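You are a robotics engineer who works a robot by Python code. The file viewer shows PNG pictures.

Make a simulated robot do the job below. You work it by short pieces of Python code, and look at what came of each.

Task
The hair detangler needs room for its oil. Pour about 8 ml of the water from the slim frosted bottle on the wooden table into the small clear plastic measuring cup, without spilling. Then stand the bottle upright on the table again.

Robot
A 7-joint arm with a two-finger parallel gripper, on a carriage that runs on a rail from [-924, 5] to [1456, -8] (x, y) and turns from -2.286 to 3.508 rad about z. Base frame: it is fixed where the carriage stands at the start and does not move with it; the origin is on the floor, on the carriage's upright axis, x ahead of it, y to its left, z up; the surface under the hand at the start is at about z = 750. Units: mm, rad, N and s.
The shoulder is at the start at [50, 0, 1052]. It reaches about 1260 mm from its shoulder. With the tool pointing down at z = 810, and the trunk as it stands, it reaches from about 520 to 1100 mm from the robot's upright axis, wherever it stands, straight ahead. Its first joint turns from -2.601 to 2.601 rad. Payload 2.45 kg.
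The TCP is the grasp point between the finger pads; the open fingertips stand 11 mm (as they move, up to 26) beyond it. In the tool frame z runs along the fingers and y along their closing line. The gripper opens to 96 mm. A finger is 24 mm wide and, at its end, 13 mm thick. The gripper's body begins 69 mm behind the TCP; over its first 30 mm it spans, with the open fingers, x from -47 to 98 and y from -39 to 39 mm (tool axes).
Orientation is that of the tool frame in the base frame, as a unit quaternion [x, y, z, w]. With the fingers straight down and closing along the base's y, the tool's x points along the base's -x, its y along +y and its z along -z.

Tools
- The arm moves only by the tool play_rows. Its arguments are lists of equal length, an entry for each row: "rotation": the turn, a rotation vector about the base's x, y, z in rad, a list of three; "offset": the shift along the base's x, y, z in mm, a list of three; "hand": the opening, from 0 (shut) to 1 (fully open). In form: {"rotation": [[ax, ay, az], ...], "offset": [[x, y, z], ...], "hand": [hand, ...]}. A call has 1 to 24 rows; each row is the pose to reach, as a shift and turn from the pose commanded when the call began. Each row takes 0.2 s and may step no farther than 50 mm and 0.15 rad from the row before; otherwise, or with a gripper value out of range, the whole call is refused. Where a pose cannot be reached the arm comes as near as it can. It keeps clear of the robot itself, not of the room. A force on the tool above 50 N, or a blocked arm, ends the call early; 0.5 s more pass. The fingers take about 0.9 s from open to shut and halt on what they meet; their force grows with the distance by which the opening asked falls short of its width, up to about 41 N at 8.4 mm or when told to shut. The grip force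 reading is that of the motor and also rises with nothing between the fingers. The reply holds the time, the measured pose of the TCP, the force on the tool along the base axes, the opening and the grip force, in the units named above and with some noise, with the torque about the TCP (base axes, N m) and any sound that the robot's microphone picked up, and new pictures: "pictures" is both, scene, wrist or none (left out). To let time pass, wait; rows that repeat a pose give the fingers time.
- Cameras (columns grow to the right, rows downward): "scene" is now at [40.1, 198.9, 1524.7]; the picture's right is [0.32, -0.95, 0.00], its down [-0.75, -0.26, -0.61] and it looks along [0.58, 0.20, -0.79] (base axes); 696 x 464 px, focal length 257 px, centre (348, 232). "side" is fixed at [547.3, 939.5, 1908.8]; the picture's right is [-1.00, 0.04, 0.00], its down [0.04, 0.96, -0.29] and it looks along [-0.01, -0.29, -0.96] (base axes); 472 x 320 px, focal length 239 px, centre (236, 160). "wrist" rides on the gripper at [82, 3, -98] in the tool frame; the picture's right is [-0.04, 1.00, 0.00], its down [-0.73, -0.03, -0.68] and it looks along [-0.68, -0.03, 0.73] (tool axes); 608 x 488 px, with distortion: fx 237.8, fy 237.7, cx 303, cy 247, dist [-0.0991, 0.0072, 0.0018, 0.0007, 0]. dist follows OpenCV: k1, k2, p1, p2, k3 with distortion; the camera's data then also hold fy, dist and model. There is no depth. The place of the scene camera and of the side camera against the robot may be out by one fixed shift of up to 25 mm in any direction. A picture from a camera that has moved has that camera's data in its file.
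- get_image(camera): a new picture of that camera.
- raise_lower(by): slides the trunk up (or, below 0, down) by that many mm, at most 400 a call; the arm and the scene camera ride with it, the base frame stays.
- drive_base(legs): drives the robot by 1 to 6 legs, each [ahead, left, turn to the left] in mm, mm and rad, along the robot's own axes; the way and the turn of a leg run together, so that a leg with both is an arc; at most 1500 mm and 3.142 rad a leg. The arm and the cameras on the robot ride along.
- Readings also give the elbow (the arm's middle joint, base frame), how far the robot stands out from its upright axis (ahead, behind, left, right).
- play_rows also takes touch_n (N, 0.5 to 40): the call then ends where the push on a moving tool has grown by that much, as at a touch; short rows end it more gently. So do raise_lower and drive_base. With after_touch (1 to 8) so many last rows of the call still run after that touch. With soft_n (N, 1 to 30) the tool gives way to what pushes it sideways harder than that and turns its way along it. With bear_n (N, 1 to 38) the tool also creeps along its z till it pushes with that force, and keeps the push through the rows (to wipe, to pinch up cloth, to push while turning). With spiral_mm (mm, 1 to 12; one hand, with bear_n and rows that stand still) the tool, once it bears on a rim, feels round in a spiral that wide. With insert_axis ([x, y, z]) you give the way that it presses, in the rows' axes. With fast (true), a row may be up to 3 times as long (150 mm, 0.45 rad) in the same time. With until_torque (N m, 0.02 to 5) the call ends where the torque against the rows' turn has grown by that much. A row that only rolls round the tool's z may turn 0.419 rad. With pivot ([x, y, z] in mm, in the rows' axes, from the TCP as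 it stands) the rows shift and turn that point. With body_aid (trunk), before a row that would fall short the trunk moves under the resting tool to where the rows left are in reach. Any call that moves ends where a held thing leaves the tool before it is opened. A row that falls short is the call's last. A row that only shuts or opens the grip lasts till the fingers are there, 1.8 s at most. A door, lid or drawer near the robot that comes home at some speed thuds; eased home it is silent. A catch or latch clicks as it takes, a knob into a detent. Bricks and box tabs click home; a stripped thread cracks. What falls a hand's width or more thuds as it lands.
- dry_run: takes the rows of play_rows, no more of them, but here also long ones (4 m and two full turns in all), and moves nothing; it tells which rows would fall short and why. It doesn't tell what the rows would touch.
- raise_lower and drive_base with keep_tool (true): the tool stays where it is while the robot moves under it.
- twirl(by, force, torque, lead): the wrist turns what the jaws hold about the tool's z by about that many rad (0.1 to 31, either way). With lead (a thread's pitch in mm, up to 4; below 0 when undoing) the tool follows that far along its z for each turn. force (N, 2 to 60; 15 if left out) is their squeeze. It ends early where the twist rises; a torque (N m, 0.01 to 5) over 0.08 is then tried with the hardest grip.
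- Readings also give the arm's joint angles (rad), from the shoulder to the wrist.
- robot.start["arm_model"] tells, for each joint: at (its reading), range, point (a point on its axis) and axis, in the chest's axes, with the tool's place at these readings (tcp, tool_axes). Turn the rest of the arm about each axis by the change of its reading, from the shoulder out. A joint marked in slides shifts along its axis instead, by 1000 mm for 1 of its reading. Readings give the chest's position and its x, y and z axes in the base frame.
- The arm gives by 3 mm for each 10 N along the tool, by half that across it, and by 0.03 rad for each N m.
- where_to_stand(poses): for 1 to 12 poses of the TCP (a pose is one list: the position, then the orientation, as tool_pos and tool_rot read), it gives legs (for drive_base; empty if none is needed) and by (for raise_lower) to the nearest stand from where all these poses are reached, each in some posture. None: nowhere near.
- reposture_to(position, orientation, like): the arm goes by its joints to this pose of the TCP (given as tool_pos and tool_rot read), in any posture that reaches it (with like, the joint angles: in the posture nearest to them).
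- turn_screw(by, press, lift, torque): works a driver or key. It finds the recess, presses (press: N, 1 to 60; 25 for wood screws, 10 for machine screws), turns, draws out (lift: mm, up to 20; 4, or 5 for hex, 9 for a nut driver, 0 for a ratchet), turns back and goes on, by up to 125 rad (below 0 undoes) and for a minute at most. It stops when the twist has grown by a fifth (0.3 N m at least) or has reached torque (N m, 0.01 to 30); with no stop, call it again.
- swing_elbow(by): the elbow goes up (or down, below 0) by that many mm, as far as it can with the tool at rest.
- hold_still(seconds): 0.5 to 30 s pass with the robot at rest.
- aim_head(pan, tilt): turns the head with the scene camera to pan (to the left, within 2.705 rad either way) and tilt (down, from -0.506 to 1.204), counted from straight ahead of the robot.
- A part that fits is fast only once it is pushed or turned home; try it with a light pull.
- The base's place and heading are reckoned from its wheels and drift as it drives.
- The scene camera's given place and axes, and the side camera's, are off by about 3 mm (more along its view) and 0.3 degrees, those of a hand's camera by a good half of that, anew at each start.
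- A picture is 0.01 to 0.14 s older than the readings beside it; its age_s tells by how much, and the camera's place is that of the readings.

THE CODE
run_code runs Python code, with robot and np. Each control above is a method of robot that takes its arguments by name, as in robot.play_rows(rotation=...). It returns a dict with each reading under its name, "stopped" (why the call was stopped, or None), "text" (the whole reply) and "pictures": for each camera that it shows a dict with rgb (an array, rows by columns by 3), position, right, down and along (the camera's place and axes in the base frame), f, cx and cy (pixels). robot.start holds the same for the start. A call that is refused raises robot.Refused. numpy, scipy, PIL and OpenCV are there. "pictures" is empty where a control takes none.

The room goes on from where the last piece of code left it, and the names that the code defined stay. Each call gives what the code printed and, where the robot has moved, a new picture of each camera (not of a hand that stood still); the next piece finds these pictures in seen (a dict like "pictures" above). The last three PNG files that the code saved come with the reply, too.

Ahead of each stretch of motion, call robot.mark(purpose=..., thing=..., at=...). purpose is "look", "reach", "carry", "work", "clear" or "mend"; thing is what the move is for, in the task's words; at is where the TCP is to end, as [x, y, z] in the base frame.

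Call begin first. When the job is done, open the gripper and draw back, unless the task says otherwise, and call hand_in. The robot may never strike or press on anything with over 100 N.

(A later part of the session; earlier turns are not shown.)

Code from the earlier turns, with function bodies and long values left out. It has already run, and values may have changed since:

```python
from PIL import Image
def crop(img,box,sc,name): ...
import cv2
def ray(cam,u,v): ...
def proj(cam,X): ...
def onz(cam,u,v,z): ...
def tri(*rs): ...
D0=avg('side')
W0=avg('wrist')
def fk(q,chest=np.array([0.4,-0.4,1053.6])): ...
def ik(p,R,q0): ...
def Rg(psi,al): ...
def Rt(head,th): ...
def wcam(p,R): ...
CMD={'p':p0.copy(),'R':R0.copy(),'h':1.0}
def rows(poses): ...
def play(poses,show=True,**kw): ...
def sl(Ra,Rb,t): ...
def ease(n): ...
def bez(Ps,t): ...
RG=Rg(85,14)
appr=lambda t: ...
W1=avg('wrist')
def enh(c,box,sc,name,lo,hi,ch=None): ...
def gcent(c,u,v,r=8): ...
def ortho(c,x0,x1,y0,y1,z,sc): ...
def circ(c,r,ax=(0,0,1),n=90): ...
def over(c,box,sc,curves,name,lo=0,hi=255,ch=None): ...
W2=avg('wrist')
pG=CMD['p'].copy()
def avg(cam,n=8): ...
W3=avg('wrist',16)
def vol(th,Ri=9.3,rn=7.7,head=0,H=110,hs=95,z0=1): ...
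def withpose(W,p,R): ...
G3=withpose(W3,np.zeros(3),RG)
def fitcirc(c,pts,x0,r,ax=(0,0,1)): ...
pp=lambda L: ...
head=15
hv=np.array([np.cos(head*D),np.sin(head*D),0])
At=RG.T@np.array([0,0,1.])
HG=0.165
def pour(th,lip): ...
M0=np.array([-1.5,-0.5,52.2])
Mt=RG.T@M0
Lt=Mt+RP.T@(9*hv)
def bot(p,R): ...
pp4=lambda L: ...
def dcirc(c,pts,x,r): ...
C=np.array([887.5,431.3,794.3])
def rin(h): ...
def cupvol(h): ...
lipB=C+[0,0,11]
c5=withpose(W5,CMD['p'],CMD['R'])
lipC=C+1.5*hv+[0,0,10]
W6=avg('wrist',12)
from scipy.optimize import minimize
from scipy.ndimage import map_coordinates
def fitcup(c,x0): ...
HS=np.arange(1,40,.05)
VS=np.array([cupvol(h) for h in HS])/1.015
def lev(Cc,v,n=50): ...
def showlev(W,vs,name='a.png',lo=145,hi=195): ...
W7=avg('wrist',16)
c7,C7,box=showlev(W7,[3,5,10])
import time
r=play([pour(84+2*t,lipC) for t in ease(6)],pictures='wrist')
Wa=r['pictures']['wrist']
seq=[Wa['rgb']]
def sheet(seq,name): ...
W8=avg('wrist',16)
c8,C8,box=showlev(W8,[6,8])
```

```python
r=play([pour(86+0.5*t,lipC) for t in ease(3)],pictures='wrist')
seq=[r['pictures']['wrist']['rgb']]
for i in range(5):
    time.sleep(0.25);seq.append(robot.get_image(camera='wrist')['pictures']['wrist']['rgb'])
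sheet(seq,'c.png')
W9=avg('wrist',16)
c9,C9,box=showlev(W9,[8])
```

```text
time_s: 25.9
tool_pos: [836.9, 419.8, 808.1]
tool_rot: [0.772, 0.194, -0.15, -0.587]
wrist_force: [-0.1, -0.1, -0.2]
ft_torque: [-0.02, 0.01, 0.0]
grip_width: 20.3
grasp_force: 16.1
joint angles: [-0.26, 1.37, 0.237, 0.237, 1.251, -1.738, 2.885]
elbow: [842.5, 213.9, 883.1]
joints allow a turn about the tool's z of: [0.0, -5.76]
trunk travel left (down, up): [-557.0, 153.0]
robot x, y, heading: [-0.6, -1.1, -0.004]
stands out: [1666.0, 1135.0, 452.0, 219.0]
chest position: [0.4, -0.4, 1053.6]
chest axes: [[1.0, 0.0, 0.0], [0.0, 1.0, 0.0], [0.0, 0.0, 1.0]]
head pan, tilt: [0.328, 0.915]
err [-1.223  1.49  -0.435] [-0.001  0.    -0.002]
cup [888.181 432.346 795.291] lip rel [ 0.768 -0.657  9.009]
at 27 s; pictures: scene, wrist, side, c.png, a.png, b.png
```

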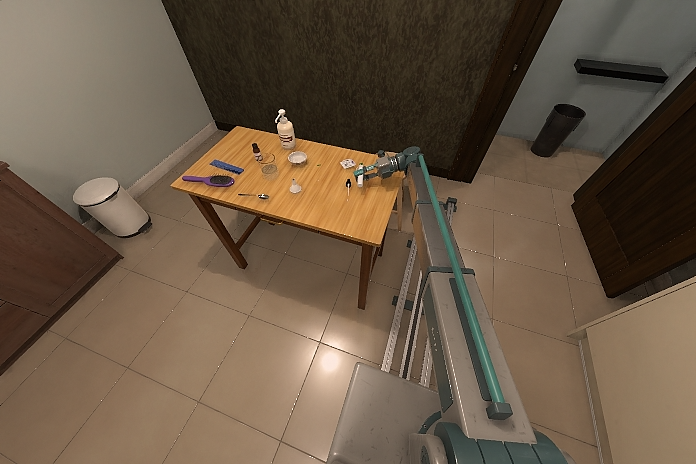

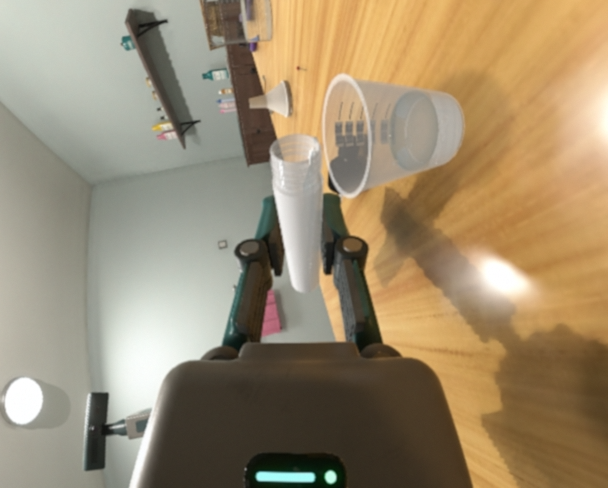

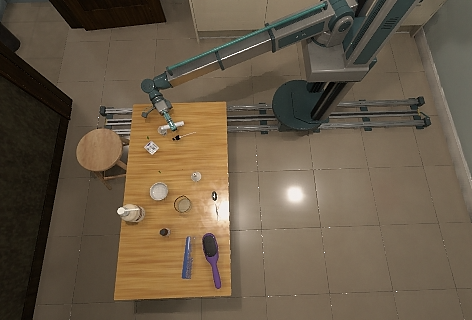

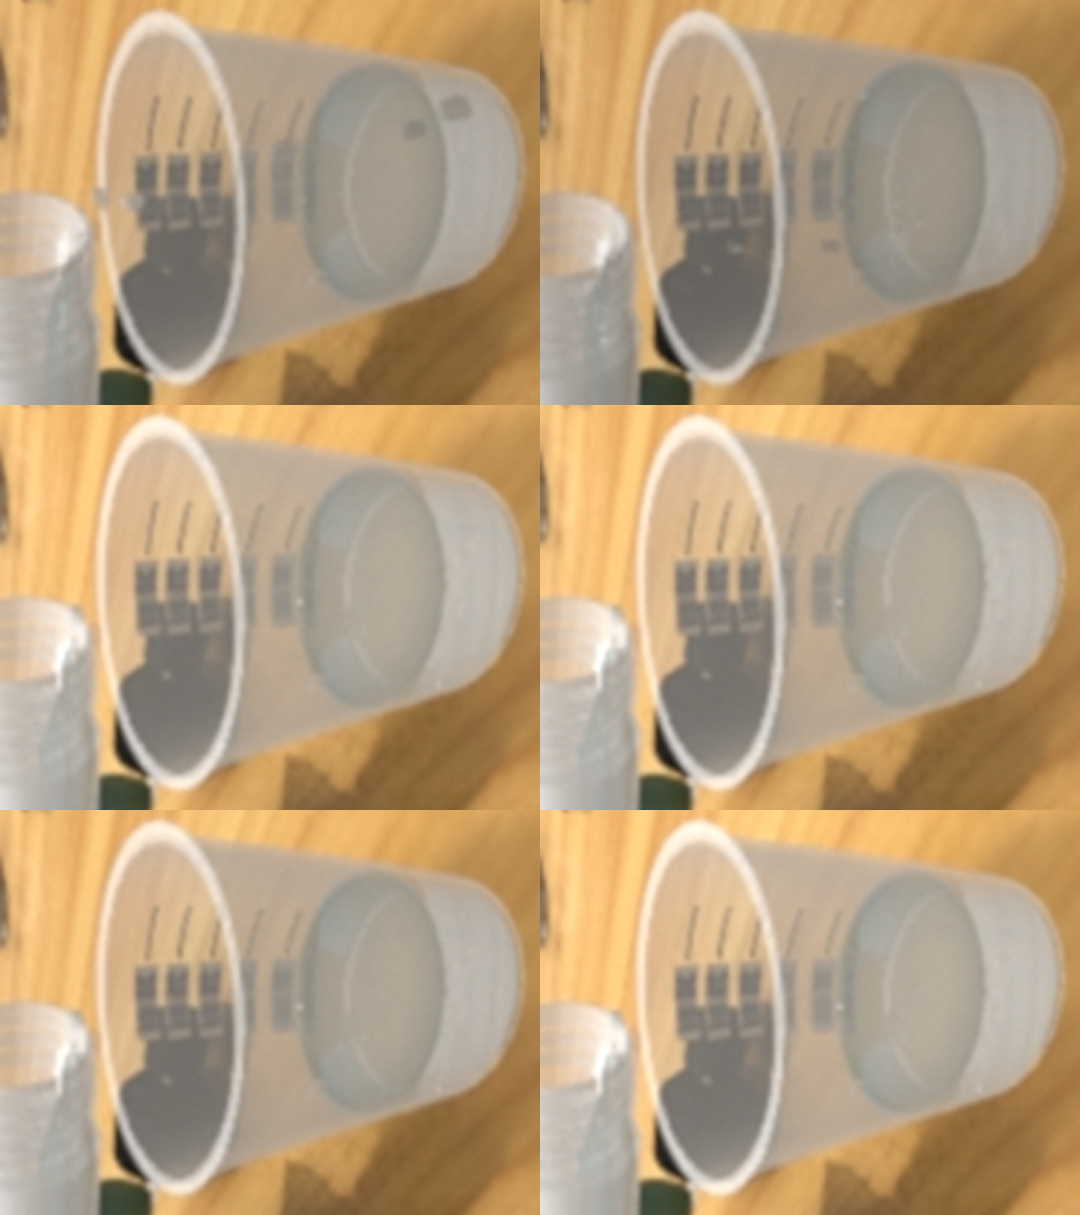

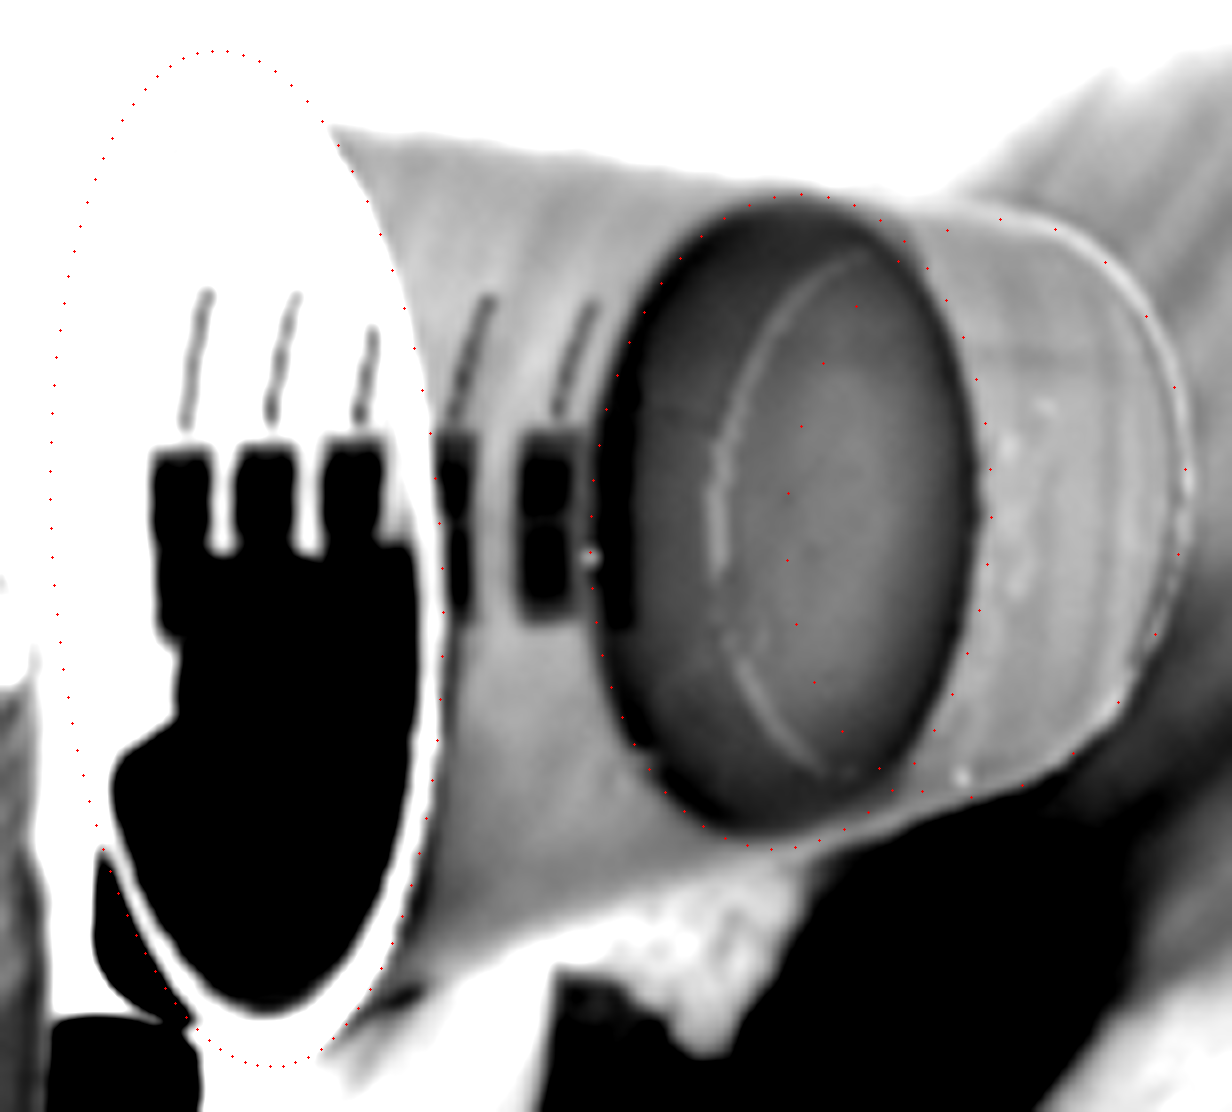

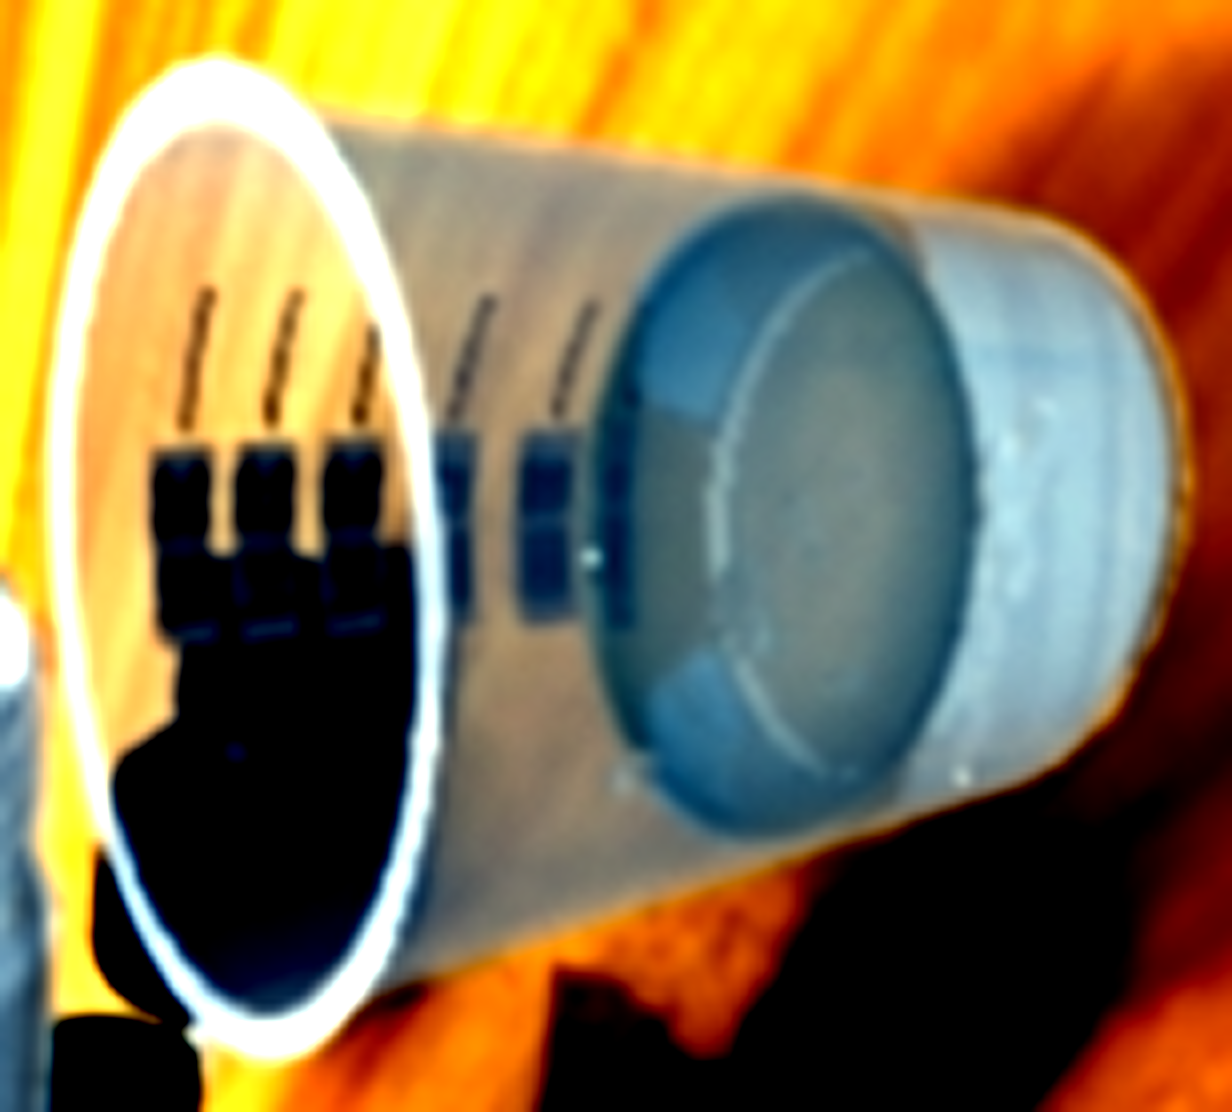

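```python
robot.mark(purpose='carry',thing='slim frosted bottle back to the table, upright',at=pG.round(1).tolist())
pa=CMD['p'].copy();ps=[];n=24
for i,t in enumerate(ease(n)):
    u=np.clip((i+1)/n/0.75,0,1);u=u*u*(3-2*u)
    ps.append((bez([pa,pa+[0,0,45],pG+[0,0,60],pG+[0,0,6]],t),Rt(head,86.5*(1-u))@Rg(90-5*t,14),HG))
print([int((p+R@(Mt-110*At))[2]) for p,R,_ in ps]);print([(p+R@Lt-C).round().tolist() for p,R,_ in ps[:8]])
r=play(ps)
W10=avg('wrist',16);c=withpose(W10,np.zeros(3),RG)
cs=[circ(M0-[0,0,d],rr,n=30) for d,rr in[(0,9),(110,10.2),(50+29.5,9.2)]]
Image.fromarray(np.hstack([over(c,(255,120,355,310),6,cs,None),over(c,(255,120,355,310),6,[],None,135,175,[1,0,0])])).save('a.png')
crop(W10['rgb'],(380,85,540,195),7,'b.png')
```

```text
[806, 806, 805, 805, 804, 803, 802, 801, 800, 798, 797, 795, 794, 791, 789, 785, 781, 777, 772, 767, 763, 760, 757, 757]
[[1.0, 0.0, 11.0], [1.0, 0.0, 15.0], [1.0, -0.0, 22.0], [-1.0, -2.0, 30.0], [-5.0, -5.0, 39.0], [-11.0, -9.0, 49.0], [-21.0, -16.0, 60.0], [-33.0, -25.0, 70.0]]
time_s: 32.5
tool_pos: [674.9, 280.7, 814.5]
tool_rot: [0.582, 0.531, 0.453, -0.417]
wrist_force: [-0.1, 0.7, -0.1]
ft_torque: [0.0, 0.0, 0.02]
grip_width: 20.3
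grasp_force: 15.7
joint angles: [-0.117, 1.276, 0.089, 0.089, 1.389, -1.307, 1.328]
elbow: [561.9, 59.0, 893.7]
joints allow a turn about the tool's z of: [1.571, -4.189]
trunk travel left (down, up): [-557.0, 153.0]
robot x, y, heading: [-0.6, -1.1, -0.004]
stands out: [1666.0, 1135.0, 324.0, 218.0]
chest position: [0.4, -0.4, 1053.6]
chest axes: [[1.0, 0.0, 0.0], [0.0, 1.0, 0.0], [0.0, 0.0, 1.0]]
head pan, tilt: [0.328, 0.915]
err [-1.2 -0.4 -0.3] [ 0.001  0.004 -0.001]
at 32 s; pictures: scene, wrist, side, a.png, b.png
```

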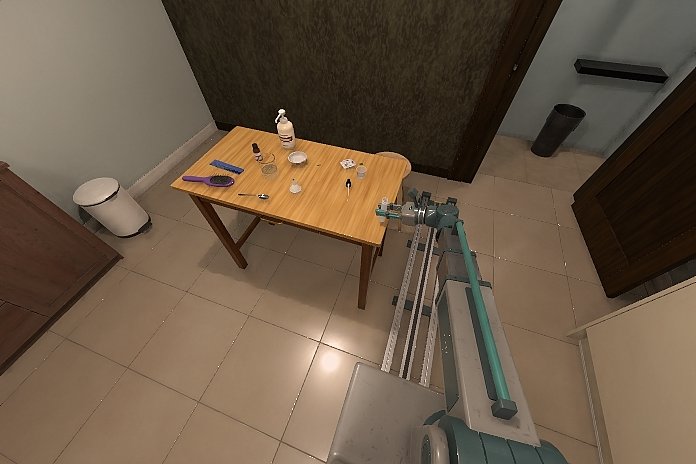

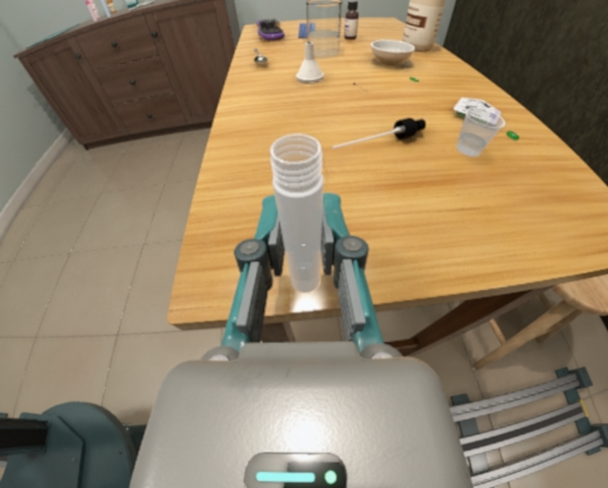

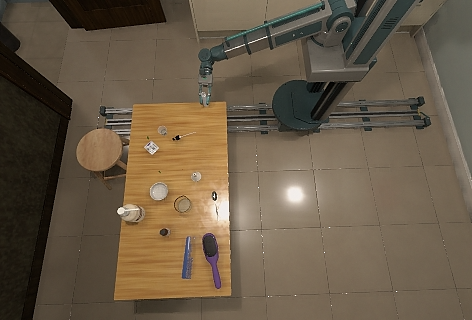

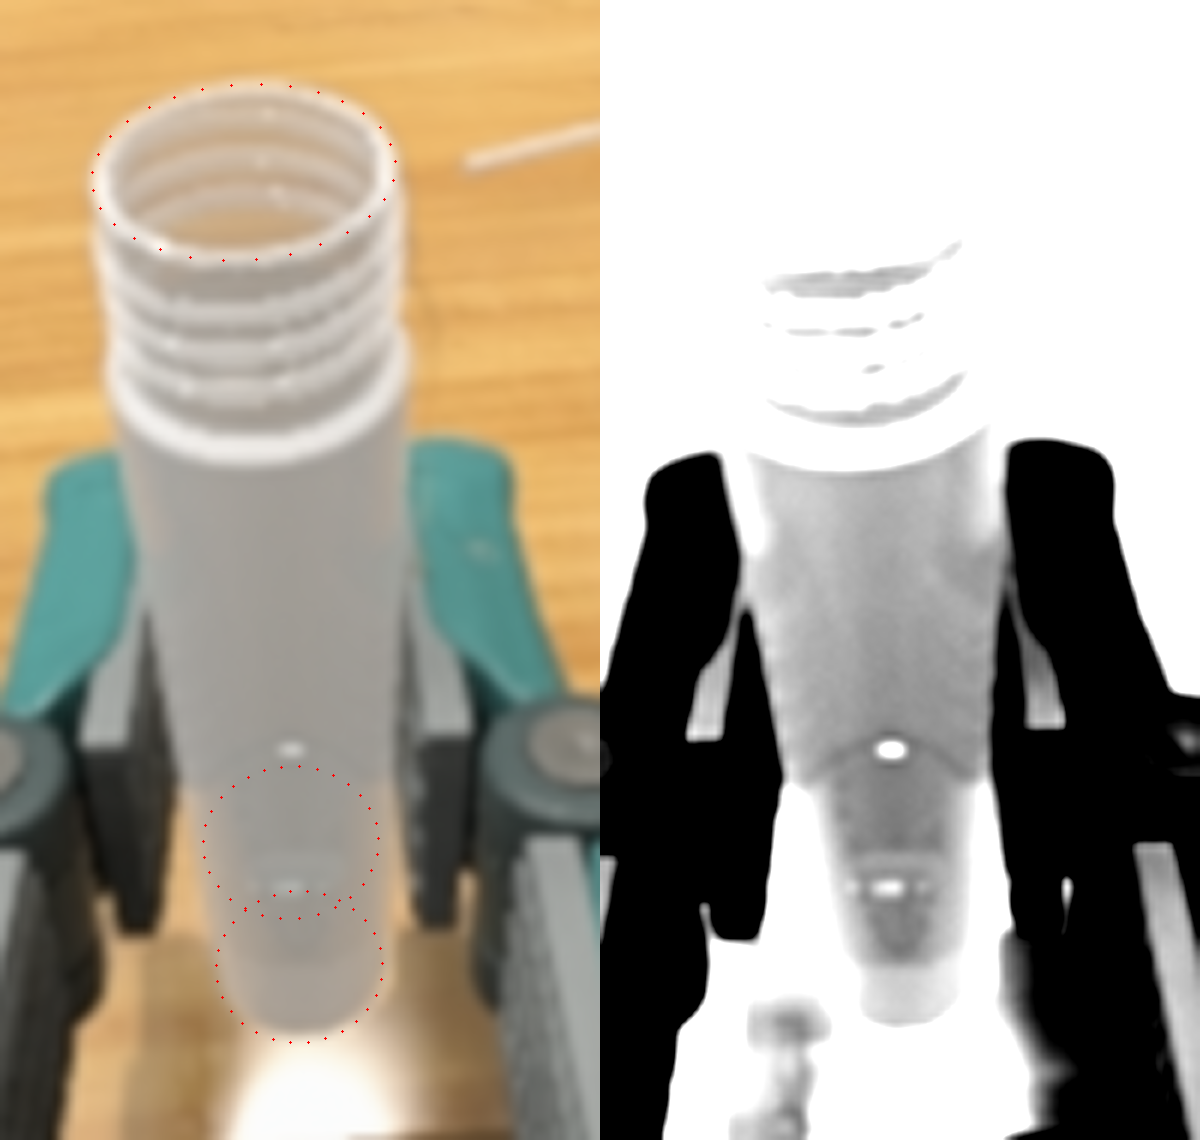

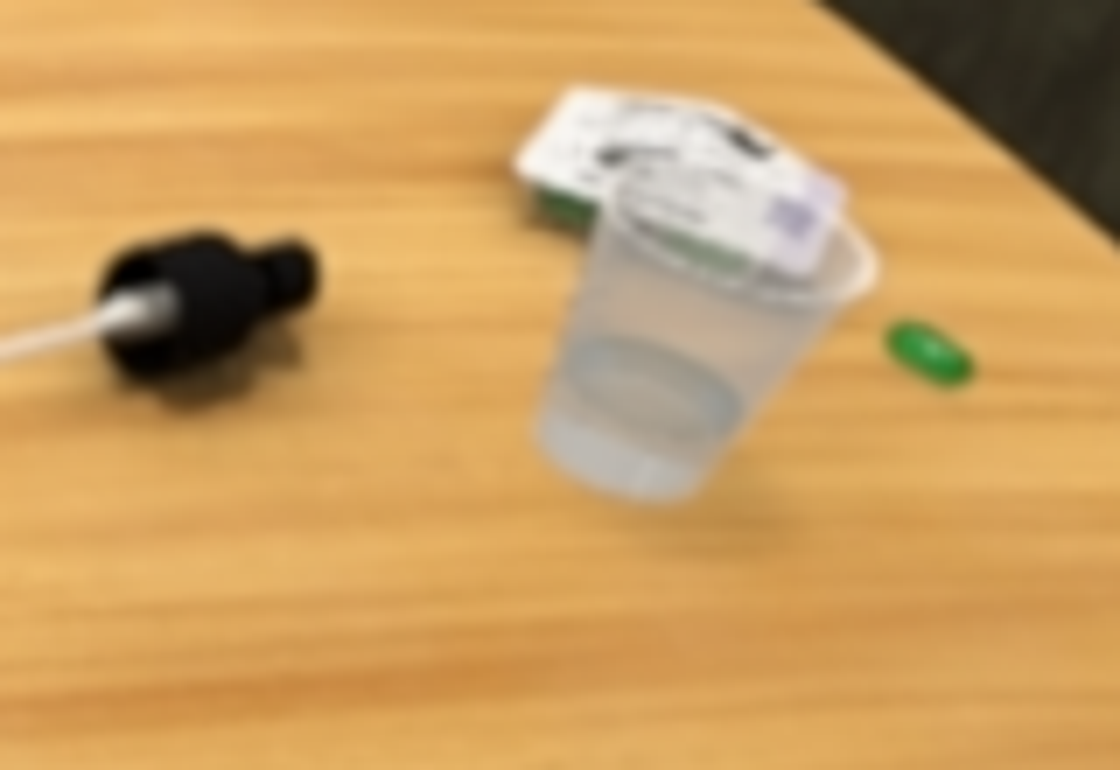

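```python
time.sleep(0.5)
W11=avg('wrist',32);g11=withpose(W11,np.zeros(3),RG)
a=enh(W3,(275,205,330,300),10,None,138,165,[1,0,0]);b=enh(W11,(275,205,330,300),10,None,145,175,[1,0,0])
Image.fromarray(np.hstack([a,b])).save('a.png')
for nm,W in(('before',W3),('after',W11)):
    print(nm,[(v,round(W['flt'][v,299:308,0].mean(),1)) for v in range(212,292)])
for d in(48,49,50,51,72,74,76,78,80):
    uv=proj(g11,circ(M0-[0,0,d],9.3));print(d,uv.min(0),uv.max(0))
```

```text
before [(212, np.float64(159.2)), (213, np.float64(159.0)), (214, np.float64(158.9)), (215, np.float64(158.2)), (216, np.float64(156.7)), (217, np.float64(154.8)), (218, np.float64(153.7)), (219, np.float64(154.5)), (220, np.float64(154.8)), (221, np.float64(154.2)), (222, np.float64(154.0)), (223, np.float64(154.1)), (224, np.float64(154.4)), (225, np.float64(154.4)), (226, np.float64(154.5)), (227, np.float64(154.6)), (228, np.float64(154.4)), (229, np.float64(154.3)), (230, np.float64(154.1)), (231, np.float64(154.2)), (232, np.float64(154.2)), (233, np.float64(154.3)), (234, np.float64(154.2)), (235, np.float64(154.3)), (236, np.float64(154.0)), (237, np.float64(153.8)), (238, np.float64(153.2)), (239, np.float64(152.8)), (240, np.float64(152.4)), (241, np.float64(151.8)), (242, np.float64(151.0)), (243, np.float64(152.3)), (244, np.float64(156.9)), (245, np.float64(157.9)), (246, np.float64(155.3)), (247, np.float64(154.4)), (248, np.float64(154.9)), (249, np.float64(155.0)), (250, np.float64(155.0)), (251, np.float64(155.0)), (252, np.float64(154.8)), (253, np.float64(154.7)), (254, np.float64(154.8)), (255, np.float64(154.6)), (256, np.float64(154.6)), (257, np.float64(154.6)), (258, np.float64(154.5)), (259, np.float64(154.2)), (260, np.float64(154.0)), (261, np.float64(154.1)), (262, np.float64(154.2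)), (263, np.float64(154.1)), (264, np.float64(153.9)), (265, np.float64(153.8)), (266, np.float64(153.8)), (267, np.float64(153.5)), (268, np.float64(153.3)), (269, np.float64(153.4)), (270, np.float64(153.8)), (271, np.float64(154.1)), (272, np.float64(154.6)), (273, np.float64(154.9)), (274, np.float64(155.4)), (275, np.float64(156.0)), (276, np.float64(156.2)), (277, np.float64(156.5)), (278, np.float64(156.5)), (279, np.float64(156.7)), (280, np.float64(158.6)), (281, np.float64(162.1)), (282, np.float64(164.1)), (283, np.float64(164.6)), (284, np.float64(164.2)), (285, np.float64(163.4)), (286, np.float64(163.1)), (287, np.float64(163.4)), (288, np.float64(163.6)), (289, np.float64(163.8)), (290, np.float64(165.3)), (291, np.float64(175.6))]
after [(212, np.float64(161.4)), (213, np.float64(161.2)), (214, np.float64(161.1)), (215, np.float64(161.0)), (216, np.float64(160.9)), (217, np.float64(160.8)), (218, np.float64(160.8)), (219, np.float64(160.8)), (220, np.float64(160.7)), (221, np.float64(160.4)), (222, np.float64(160.0)), (223, np.float64(159.7)), (224, np.float64(159.6)), (225, np.float64(159.5)), (226, np.float64(159.4)), (227, np.float64(159.3)), (228, np.float64(159.1)), (229, np.float64(159.0)), (230, np.float64(158.9)), (231, np.float64(158.8)), (232, np.float64(158.6)), (233, np.float64(158.5)), (234, np.float64(158.4)), (235, np.float64(158.2)), (236, np.float64(158.2)), (237, np.float64(158.2)), (238, np.float64(158.0)), (239, np.float64(157.7)), (240, np.float64(157.3)), (241, np.float64(156.3)), (242, np.float64(154.5)), (243, np.float64(158.6)), (244, np.float64(170.5)), (245, np.float64(170.6)), (246, np.float64(159.1)), (247, np.float64(154.2)), (248, np.float64(154.7)), (249, np.float64(155.1)), (250, np.float64(155.3)), (251, np.float64(155.4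)), (252, np.float64(155.3)), (253, np.float64(155.2)), (254, np.float64(155.1)), (255, np.float64(155.2)), (256, np.float64(155.3)), (257, np.float64(155.1)), (258, np.float64(155.1)), (259, np.float64(154.9)), (260, np.float64(154.7)), (261, np.float64(156.0)), (262, np.float64(159.2)), (263, np.float64(160.4)), (264, np.float64(159.3)), (265, np.float64(157.6)), (266, np.float64(159.7)), (267, np.float64(165.2)), (268, np.float64(164.0)), (269, np.float64(158.7)), (270, np.float64(156.0)), (271, np.float64(156.1)), (272, np.float64(156.0)), (273, np.float64(155.9)), (274, np.float64(156.3)), (275, np.float64(156.9)), (276, np.float64(157.0)), (277, np.float64(156.7)), (278, np.float64(157.4)), (279, np.float64(158.7)), (280, np.float64(161.6)), (281, np.float64(165.5)), (282, np.float64(167.6)), (283, np.float64(168.1)), (284, np.float64(168.3)), (285, np.float64(168.4)), (286, np.float64(168.6)), (287, np.float64(168.8)), (288, np.float64(168.9)), (289, np.float64(168.8)), (290, np.float64(171.2)), (291, np.float64(184.8))]
48 [283.403 215.848] [319.272 244.414]
49 [283.604 217.053] [319.233 245.529]
50 [283.802 218.242] [319.196 246.627]
51 [283.997 219.417] [319.158 247.711]
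72 [287.596 241.092] [318.465 267.432]
74 [287.895 242.895] [318.407 269.05 ]
76 [288.187 244.659] [318.35  270.629]
78 [288.472 246.385] [318.294 272.171]
80 [288.752 248.074] [318.239 273.677]
at 32 s; pictures: a.png
```

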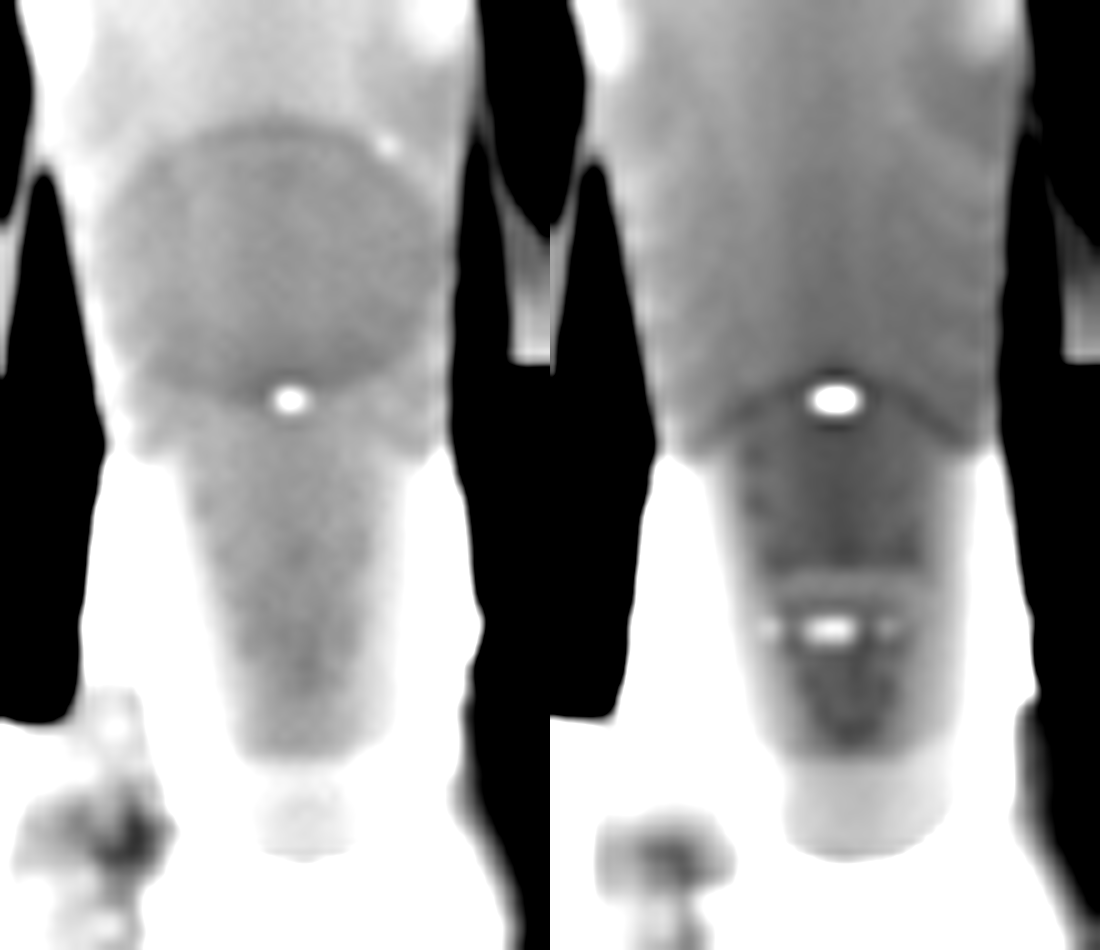

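```python
def width(c,base,hs,ch):
    out=[]
    g=(c['flt']@np.array(ch,float))
    for h_ in hs:
        X=np.array(base)+[0,0,h_];d=X-c['position'];e=np.array([d[1],-d[0],0]);e/=np.linalg.norm(e)
        s_=np.arange(-16,16.01,.05);uv=proj(c,X+np.outer(s_,e));pr=map_coordinates(g,[uv[:,1]-.5,uv[:,0]-.5],order=3)
        ed=[]
        for sg in(-1,1):
            o=pr[(sg*s_>13.5)].mean();i=pr[(sg*s_>5)&(sg*s_<7.5)].mean();m=(sg*s_>7.5)&(sg*s_<=13.5)
            ed.append(7.5+((pr[m]-o)/(i-o)).sum()*.05)
        out.append(round(sum(ed),2))
    return [float(x) for x in out]
print('W1',width(W1,[676.3,281,750],range(15,90,8),[1,0,-1]))
print('W2',width(W2,[676.0,281,750],range(40,90,8),[1,0,-1]))
C5=fitcup(c5,C);print(C5)
def ringpx(c,Cc,hs):
    # brightness along the far wall's middle, as a function of the straight-line height
    d=Cc-c['position'];a0=np.arctan2(d[1],d[0]);g=c['flt'].mean(2);out=[]
    for h_ in hs:
        an=a0+np.linspace(-.15,.15,9);X=np.c_[Cc[0]+rin(h_)*np.cos(an),Cc[1]+rin(h_)*np.sin(an),np.full(9,Cc[2]-43+h_)]
        uv=proj(c,X);out.append(map_coordinates(g,[uv[:,1]-.5,uv[:,0]-.5],order=3).mean())
    return np.array(out)
hs=np.arange(-2,7.5,.05)
for nm,c,Cc,lo,hi in(('empty',c5,C5,-2,3),('84',c7,C7,0,4),('86',c8,C8,2.5,7),('86.5',c9,C9,2.5,7)):
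    pr=ringpx(c,Cc,hs);m=(hs>lo)&(hs<hi);ha=hs[m][np.argmax(pr[m])]
    d=Cc-c['position'];hor=np.hypot(d[0],d[1])+rin(ha);ver=-d[2]+43-ha;ti=hor/ver;si=np.sin(np.arctan(ti));tt=np.tan(np.arcsin(si/1.333))
    if nm=='empty':h0=ha
    # rin(ha)-(h-ha)*ti+(h-h0)*tt=rin(h0)
    h=(rin(ha)-rin(h0)+ha*ti-h0*tt)/(ti-tt);print(nm,round(ha,2),'level',round(h,2),'ml',np.interp(h,HS,VS).round(2))
# edge of the surface
def edgefit(c,Cc):
    g=c['flt'][...,0]
    def cost(x):
        uv=proj(c,circ(Cc-[0,0,43-x[0]],x[1],n=120));t=np.roll(uv,-1,0)-np.roll(uv,1,0);n=np.c_[t[:,1],-t[:,0]];n/=np.linalg.norm(n,axis=1)[:,None];n*=np.sign(((uv-uv.mean(0))*n).sum(1))[:,None]
        s_=lambda q:map_coordinates(g,[q[:,1]-.5,q[:,0]-.5],order=1)
        return (s_(uv-.8*n)-s_(uv+.8*n)).mean()
    return min(((h,r_) for h in np.arange(8,17,.1) for r_ in np.arange(14,16.6,.1)),key=cost)
print(edgefit(c8,C8),edgefit(c9,C9))
a=enh(W8,(370,80,470,180),6,None,np.array([135,125,110]),[205,195,185]);b=enh(W9,(370,80,470,180),6,None,np.array([135,125,110]),[205,195,185])
Image.fromarray(np.hstack([np.rot90(a,-1),np.rot90(b,-1)])).save('a.png')
```

```text
W1 [20.75, 20.81, 20.64, 20.82, 20.73, 20.9, 20.84, 20.94, 20.87, 20.94]
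W2 [19.91, 20.1, 20.42, 16.7, 10.82, -6.36, 19.26]
[888.201 433.486 795.669]
empty -0.5 level -0.5 ml 0.12
84 1.9 level 5.73 ml 3.15
86 4.55 level 12.04 ml 7.64
86.5 4.7 level 12.37 ml 7.89
(np.float64(11.399999999999988), np.float64(14.799999999999997)) (np.float64(12.999999999999982), np.float64(15.499999999999995))
at 32 s; pictures: a.png
```

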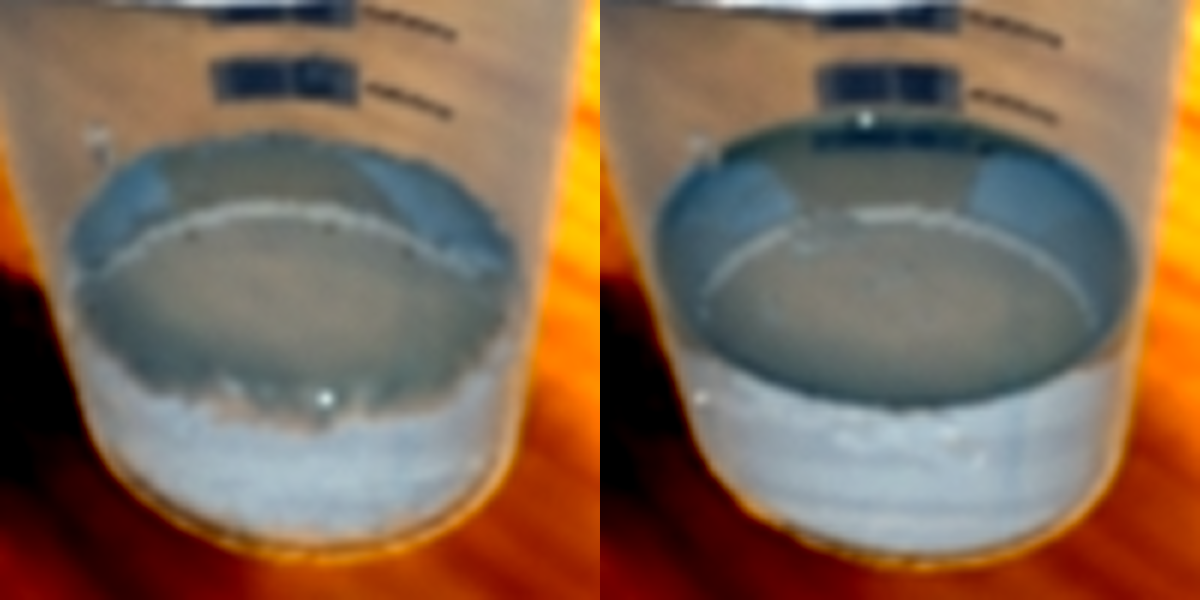

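```python
def edge2(c,xy,z0,mask=None,dy=(0,)):
    g=c['flt'][...,0]
    def cost(x):
        uv=proj(c,circ([xy[0]+x[2],xy[1],x[0]],x[1],n=120));t=np.roll(uv,-1,0)-np.roll(uv,1,0);n=np.c_[t[:,1],-t[:,0]];n/=np.linalg.norm(n,axis=1)[:,None];n*=np.sign(((uv-uv.mean(0))*n).sum(1))[:,None]
        m=(np.abs(n[:,1])>.75)&(np.abs(n[:,1])<.985)
        s_=lambda q:map_coordinates(g,[q[:,1]-.5,q[:,0]-.5],order=1)
        return np.clip(s_(uv-.7*n)-s_(uv+.7*n),-5,2)[m].mean()
    return np.round(min(((h,r_,0) for h in np.arange(z0-2,z0+2,.15) for r_ in np.arange(8.4,10.6,.1)),key=cost),2)
print('W1',edge2(W1,(676.2,281),810.4))
for y in(-0.5,1.0):
    print('W3',y,edge2(G3,(-1.3,y),3-y),'after',edge2(g11,(-1.1,y),-21-y))
# outer width in the hand, against the wall (pour pictures) and the cup's level from the far view
c10=withpose(W11,CMD['p'],CMD['R'])
Cf=np.array([891.,431.5,793.])
a=enh(W11,(448,100,512,164),14,'a.png',np.array([140,125,100]),[225,215,205])
print(tri(ray(W0,310+470/16,115+442/16),ray(c10,380+742/7,85+235/7)))
b=onz(c10,380+620/7,85+452/7,750);print('base',b,'surface',tri((b,np.array([0,0,1.])),ray(c10,380+652/7,85+389/7)),'rim',tri((b,np.array([0,0,1.])),ray(c10,380+742/7,85+235/7)))
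```

```text
W1 [810.8   9.7   0. ]
W3 -0.5 [3.3 9.3 0. ] after [-20.55   9.     0.  ]
W3 1.0 [1.35 9.4  0.  ] after [-22.95   9.2    0.  ]
(array([891.6, 431.3, 791.3]), [1.2, 1.2])
base [890.328 432.454 750.   ] surface (array([890.2, 432.6, 762.5]), [0.2, 0.2]) rim (array([890.5, 432.3, 791.1]), [0.3, 0.3])
at 32 s; pictures: a.png
```

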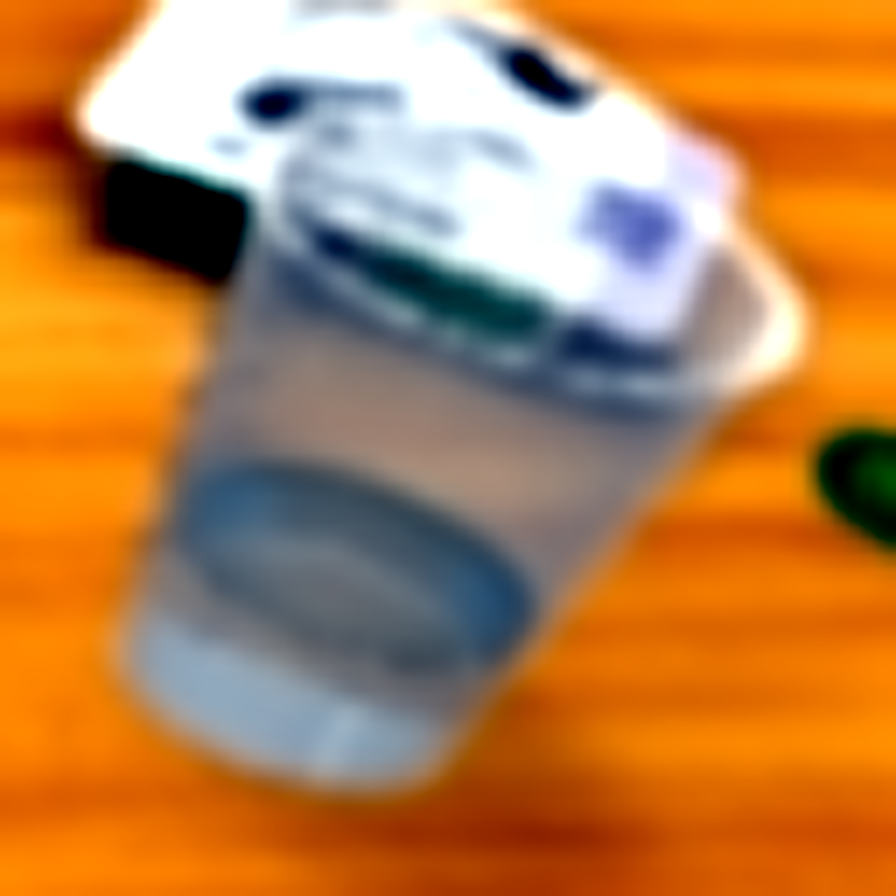

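```python
r=play([(pG+[0,0,dz],RG,HG) for dz in(4.8,3.2,1.8,0.7,-0.1,-0.7)],touch_n=2.5)
```

```text
time_s: 34.0
tool_pos: [675.9, 281.1, 808.7]
tool_rot: [0.582, 0.531, 0.454, -0.416]
wrist_force: [-0.1, -0.6, -0.1]
ft_torque: [0.03, 0.04, -0.01]
grip_width: 20.3
grasp_force: 15.5
joint angles: [-0.119, 1.267, 0.091, 0.091, 1.393, -1.304, 1.319]
elbow: [560.4, 59.9, 889.4]
joints allow a turn about the tool's z of: [1.571, -4.189]
trunk travel left (down, up): [-557.0, 153.0]
robot x, y, heading: [-0.6, -1.1, -0.004]
stands out: [1666.0, 1135.0, 324.0, 219.0]
chest position: [0.4, -0.4, 1053.6]
chest axes: [[1.0, 0.0, 0.0], [0.0, 1.0, 0.0], [0.0, 0.0, 1.0]]
head pan, tilt: [0.328, 0.915]
err [-0.2  0.   0.6] [ 0.001  0.002 -0.003]
at 34 s; pictures: scene, wrist, side
```

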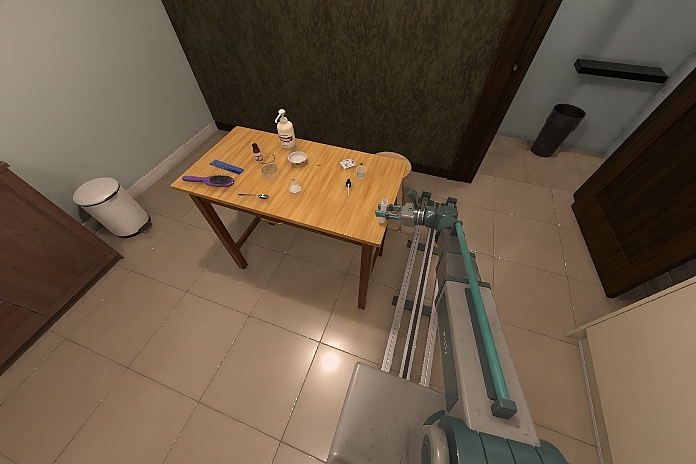

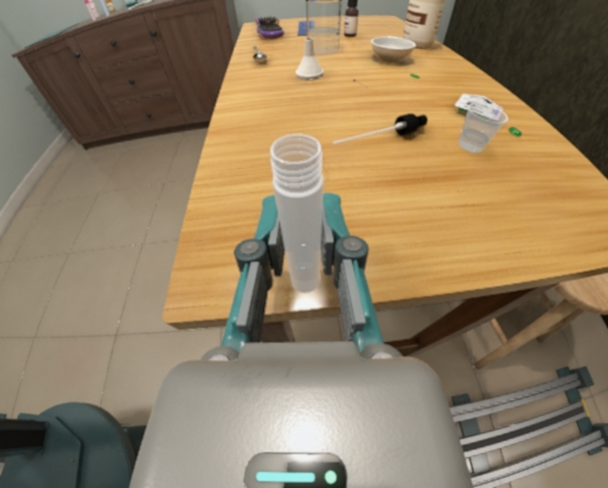

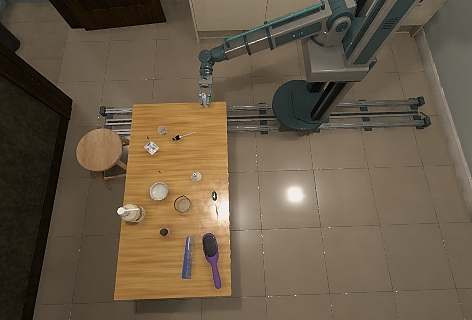

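```python
r=play([(pG+[0,0,dz],RG,HG) for dz in(-1.1,-1.5,-1.9,-2.2)],touch_n=1.5)
```

```text
STOPPED stopped in row 3: the force on the tool changed by as much as was asked; the commanded pose now lies on the row's line, as far along as the tool got
time_s: 35.0
tool_pos: [675.9, 281.1, 808.7]
tool_rot: [0.583, 0.531, 0.454, -0.416]
wrist_force: [0.0, 0.0, 1.0]
ft_torque: [0.01, -0.02, -0.01]
grip_width: 20.3
grasp_force: 15.6
joint angles: [-0.119, 1.267, 0.091, 0.091, 1.393, -1.304, 1.319]
elbow: [560.4, 59.9, 889.4]
joints allow a turn about the tool's z of: [1.571, -4.189]
trunk travel left (down, up): [-557.0, 153.0]
robot x, y, heading: [-0.6, -1.1, -0.004]
stands out: [1666.0, 1135.0, 324.0, 219.0]
chest position: [0.4, -0.4, 1053.5]
chest axes: [[1.0, 0.0, 0.0], [0.0, 1.0, 0.0], [0.0, 0.0, 1.0]]
head pan, tilt: [0.328, 0.915]
stopped in row 3: the force on the tool changed by as much as was asked; the commanded pose now lies on the row's line, as far along as the tool got
err [0. 0. 0.] [ 0.  0. -0.]
at 35 s; pictures: scene, wrist, side
```

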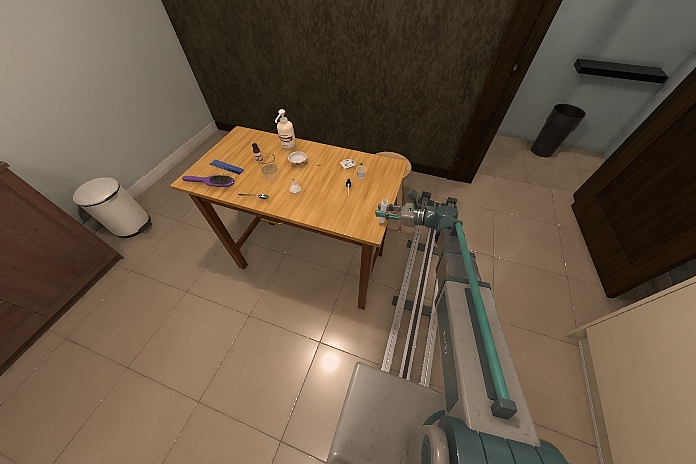

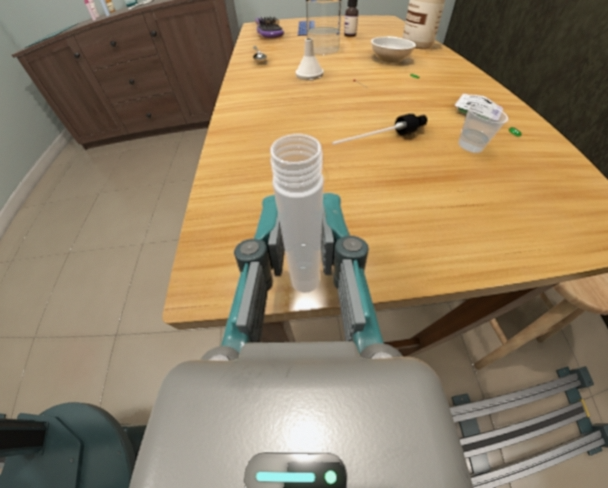

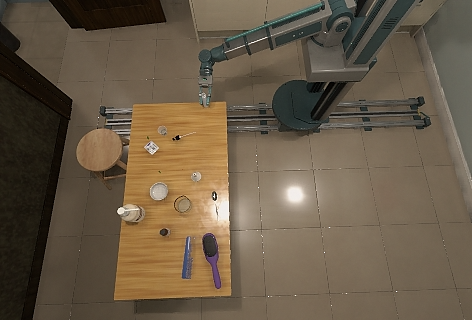

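```python
pa=CMD['p'].copy();Rc=CMD['R'];pb=pa-125*RG[:,2]+[0,0,10]
robot.mark(purpose='clear',thing='slim frosted bottle',at=pb.round(1).tolist())
ps=[(pa,Rc,h_) for h_ in(0.225,0.30,0.48)]
ps+=[(bez([pa,pa-60*RG[:,2],pb],t),Rc,min(1,0.62+0.13*i)) for i,t in enumerate(ease(9))]
r=play(ps)
W12=avg('wrist',16);S2=avg('scene',6);D2=avg('side',6)
enh(W12,(275,90,335,225),8,'a.png',148,178,[1,0,0])
Image.fromarray(np.vstack([ortho(c,600,1060,240,520,750,2) for c in(W1,W12)])).save('b.png')
Image.fromarray(np.hstack([cv2.resize(c['rgb'][85:305,105:240],None,fx=4,fy=4,interpolation=cv2.INTER_CUBIC) for c in(D0,D2)])).save('c.png')
```

```text
time_s: 38.5
tool_pos: [664.3, 159.9, 846.4]
tool_rot: [0.582, 0.531, 0.454, -0.416]
wrist_force: [0.9, -1.2, 0.6]
ft_torque: [0.03, -0.01, 0.0]
grip_width: 96.0
grasp_force: 0.1
joint angles: [0.082, 1.319, 0.079, 0.079, 1.335, -1.504, 1.332]
elbow: [551.3, -41.1, 923.9]
joints allow a turn about the tool's z of: [1.571, -4.189]
trunk travel left (down, up): [-557.0, 153.0]
robot x, y, heading: [-0.6, -1.1, -0.004]
stands out: [1666.0, 1135.0, 324.0, 218.0]
chest position: [0.4, -0.4, 1053.6]
chest axes: [[1.0, 0.0, 0.0], [0.0, 1.0, 0.0], [0.0, 0.0, 1.0]]
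head pan, tilt: [0.328, 0.915]
err [-1.029 -0.375 -2.54 ] [ 0.001 -0.001  0.001]
at 39 s; pictures: scene, wrist, side, a.png, b.png, c.png
```

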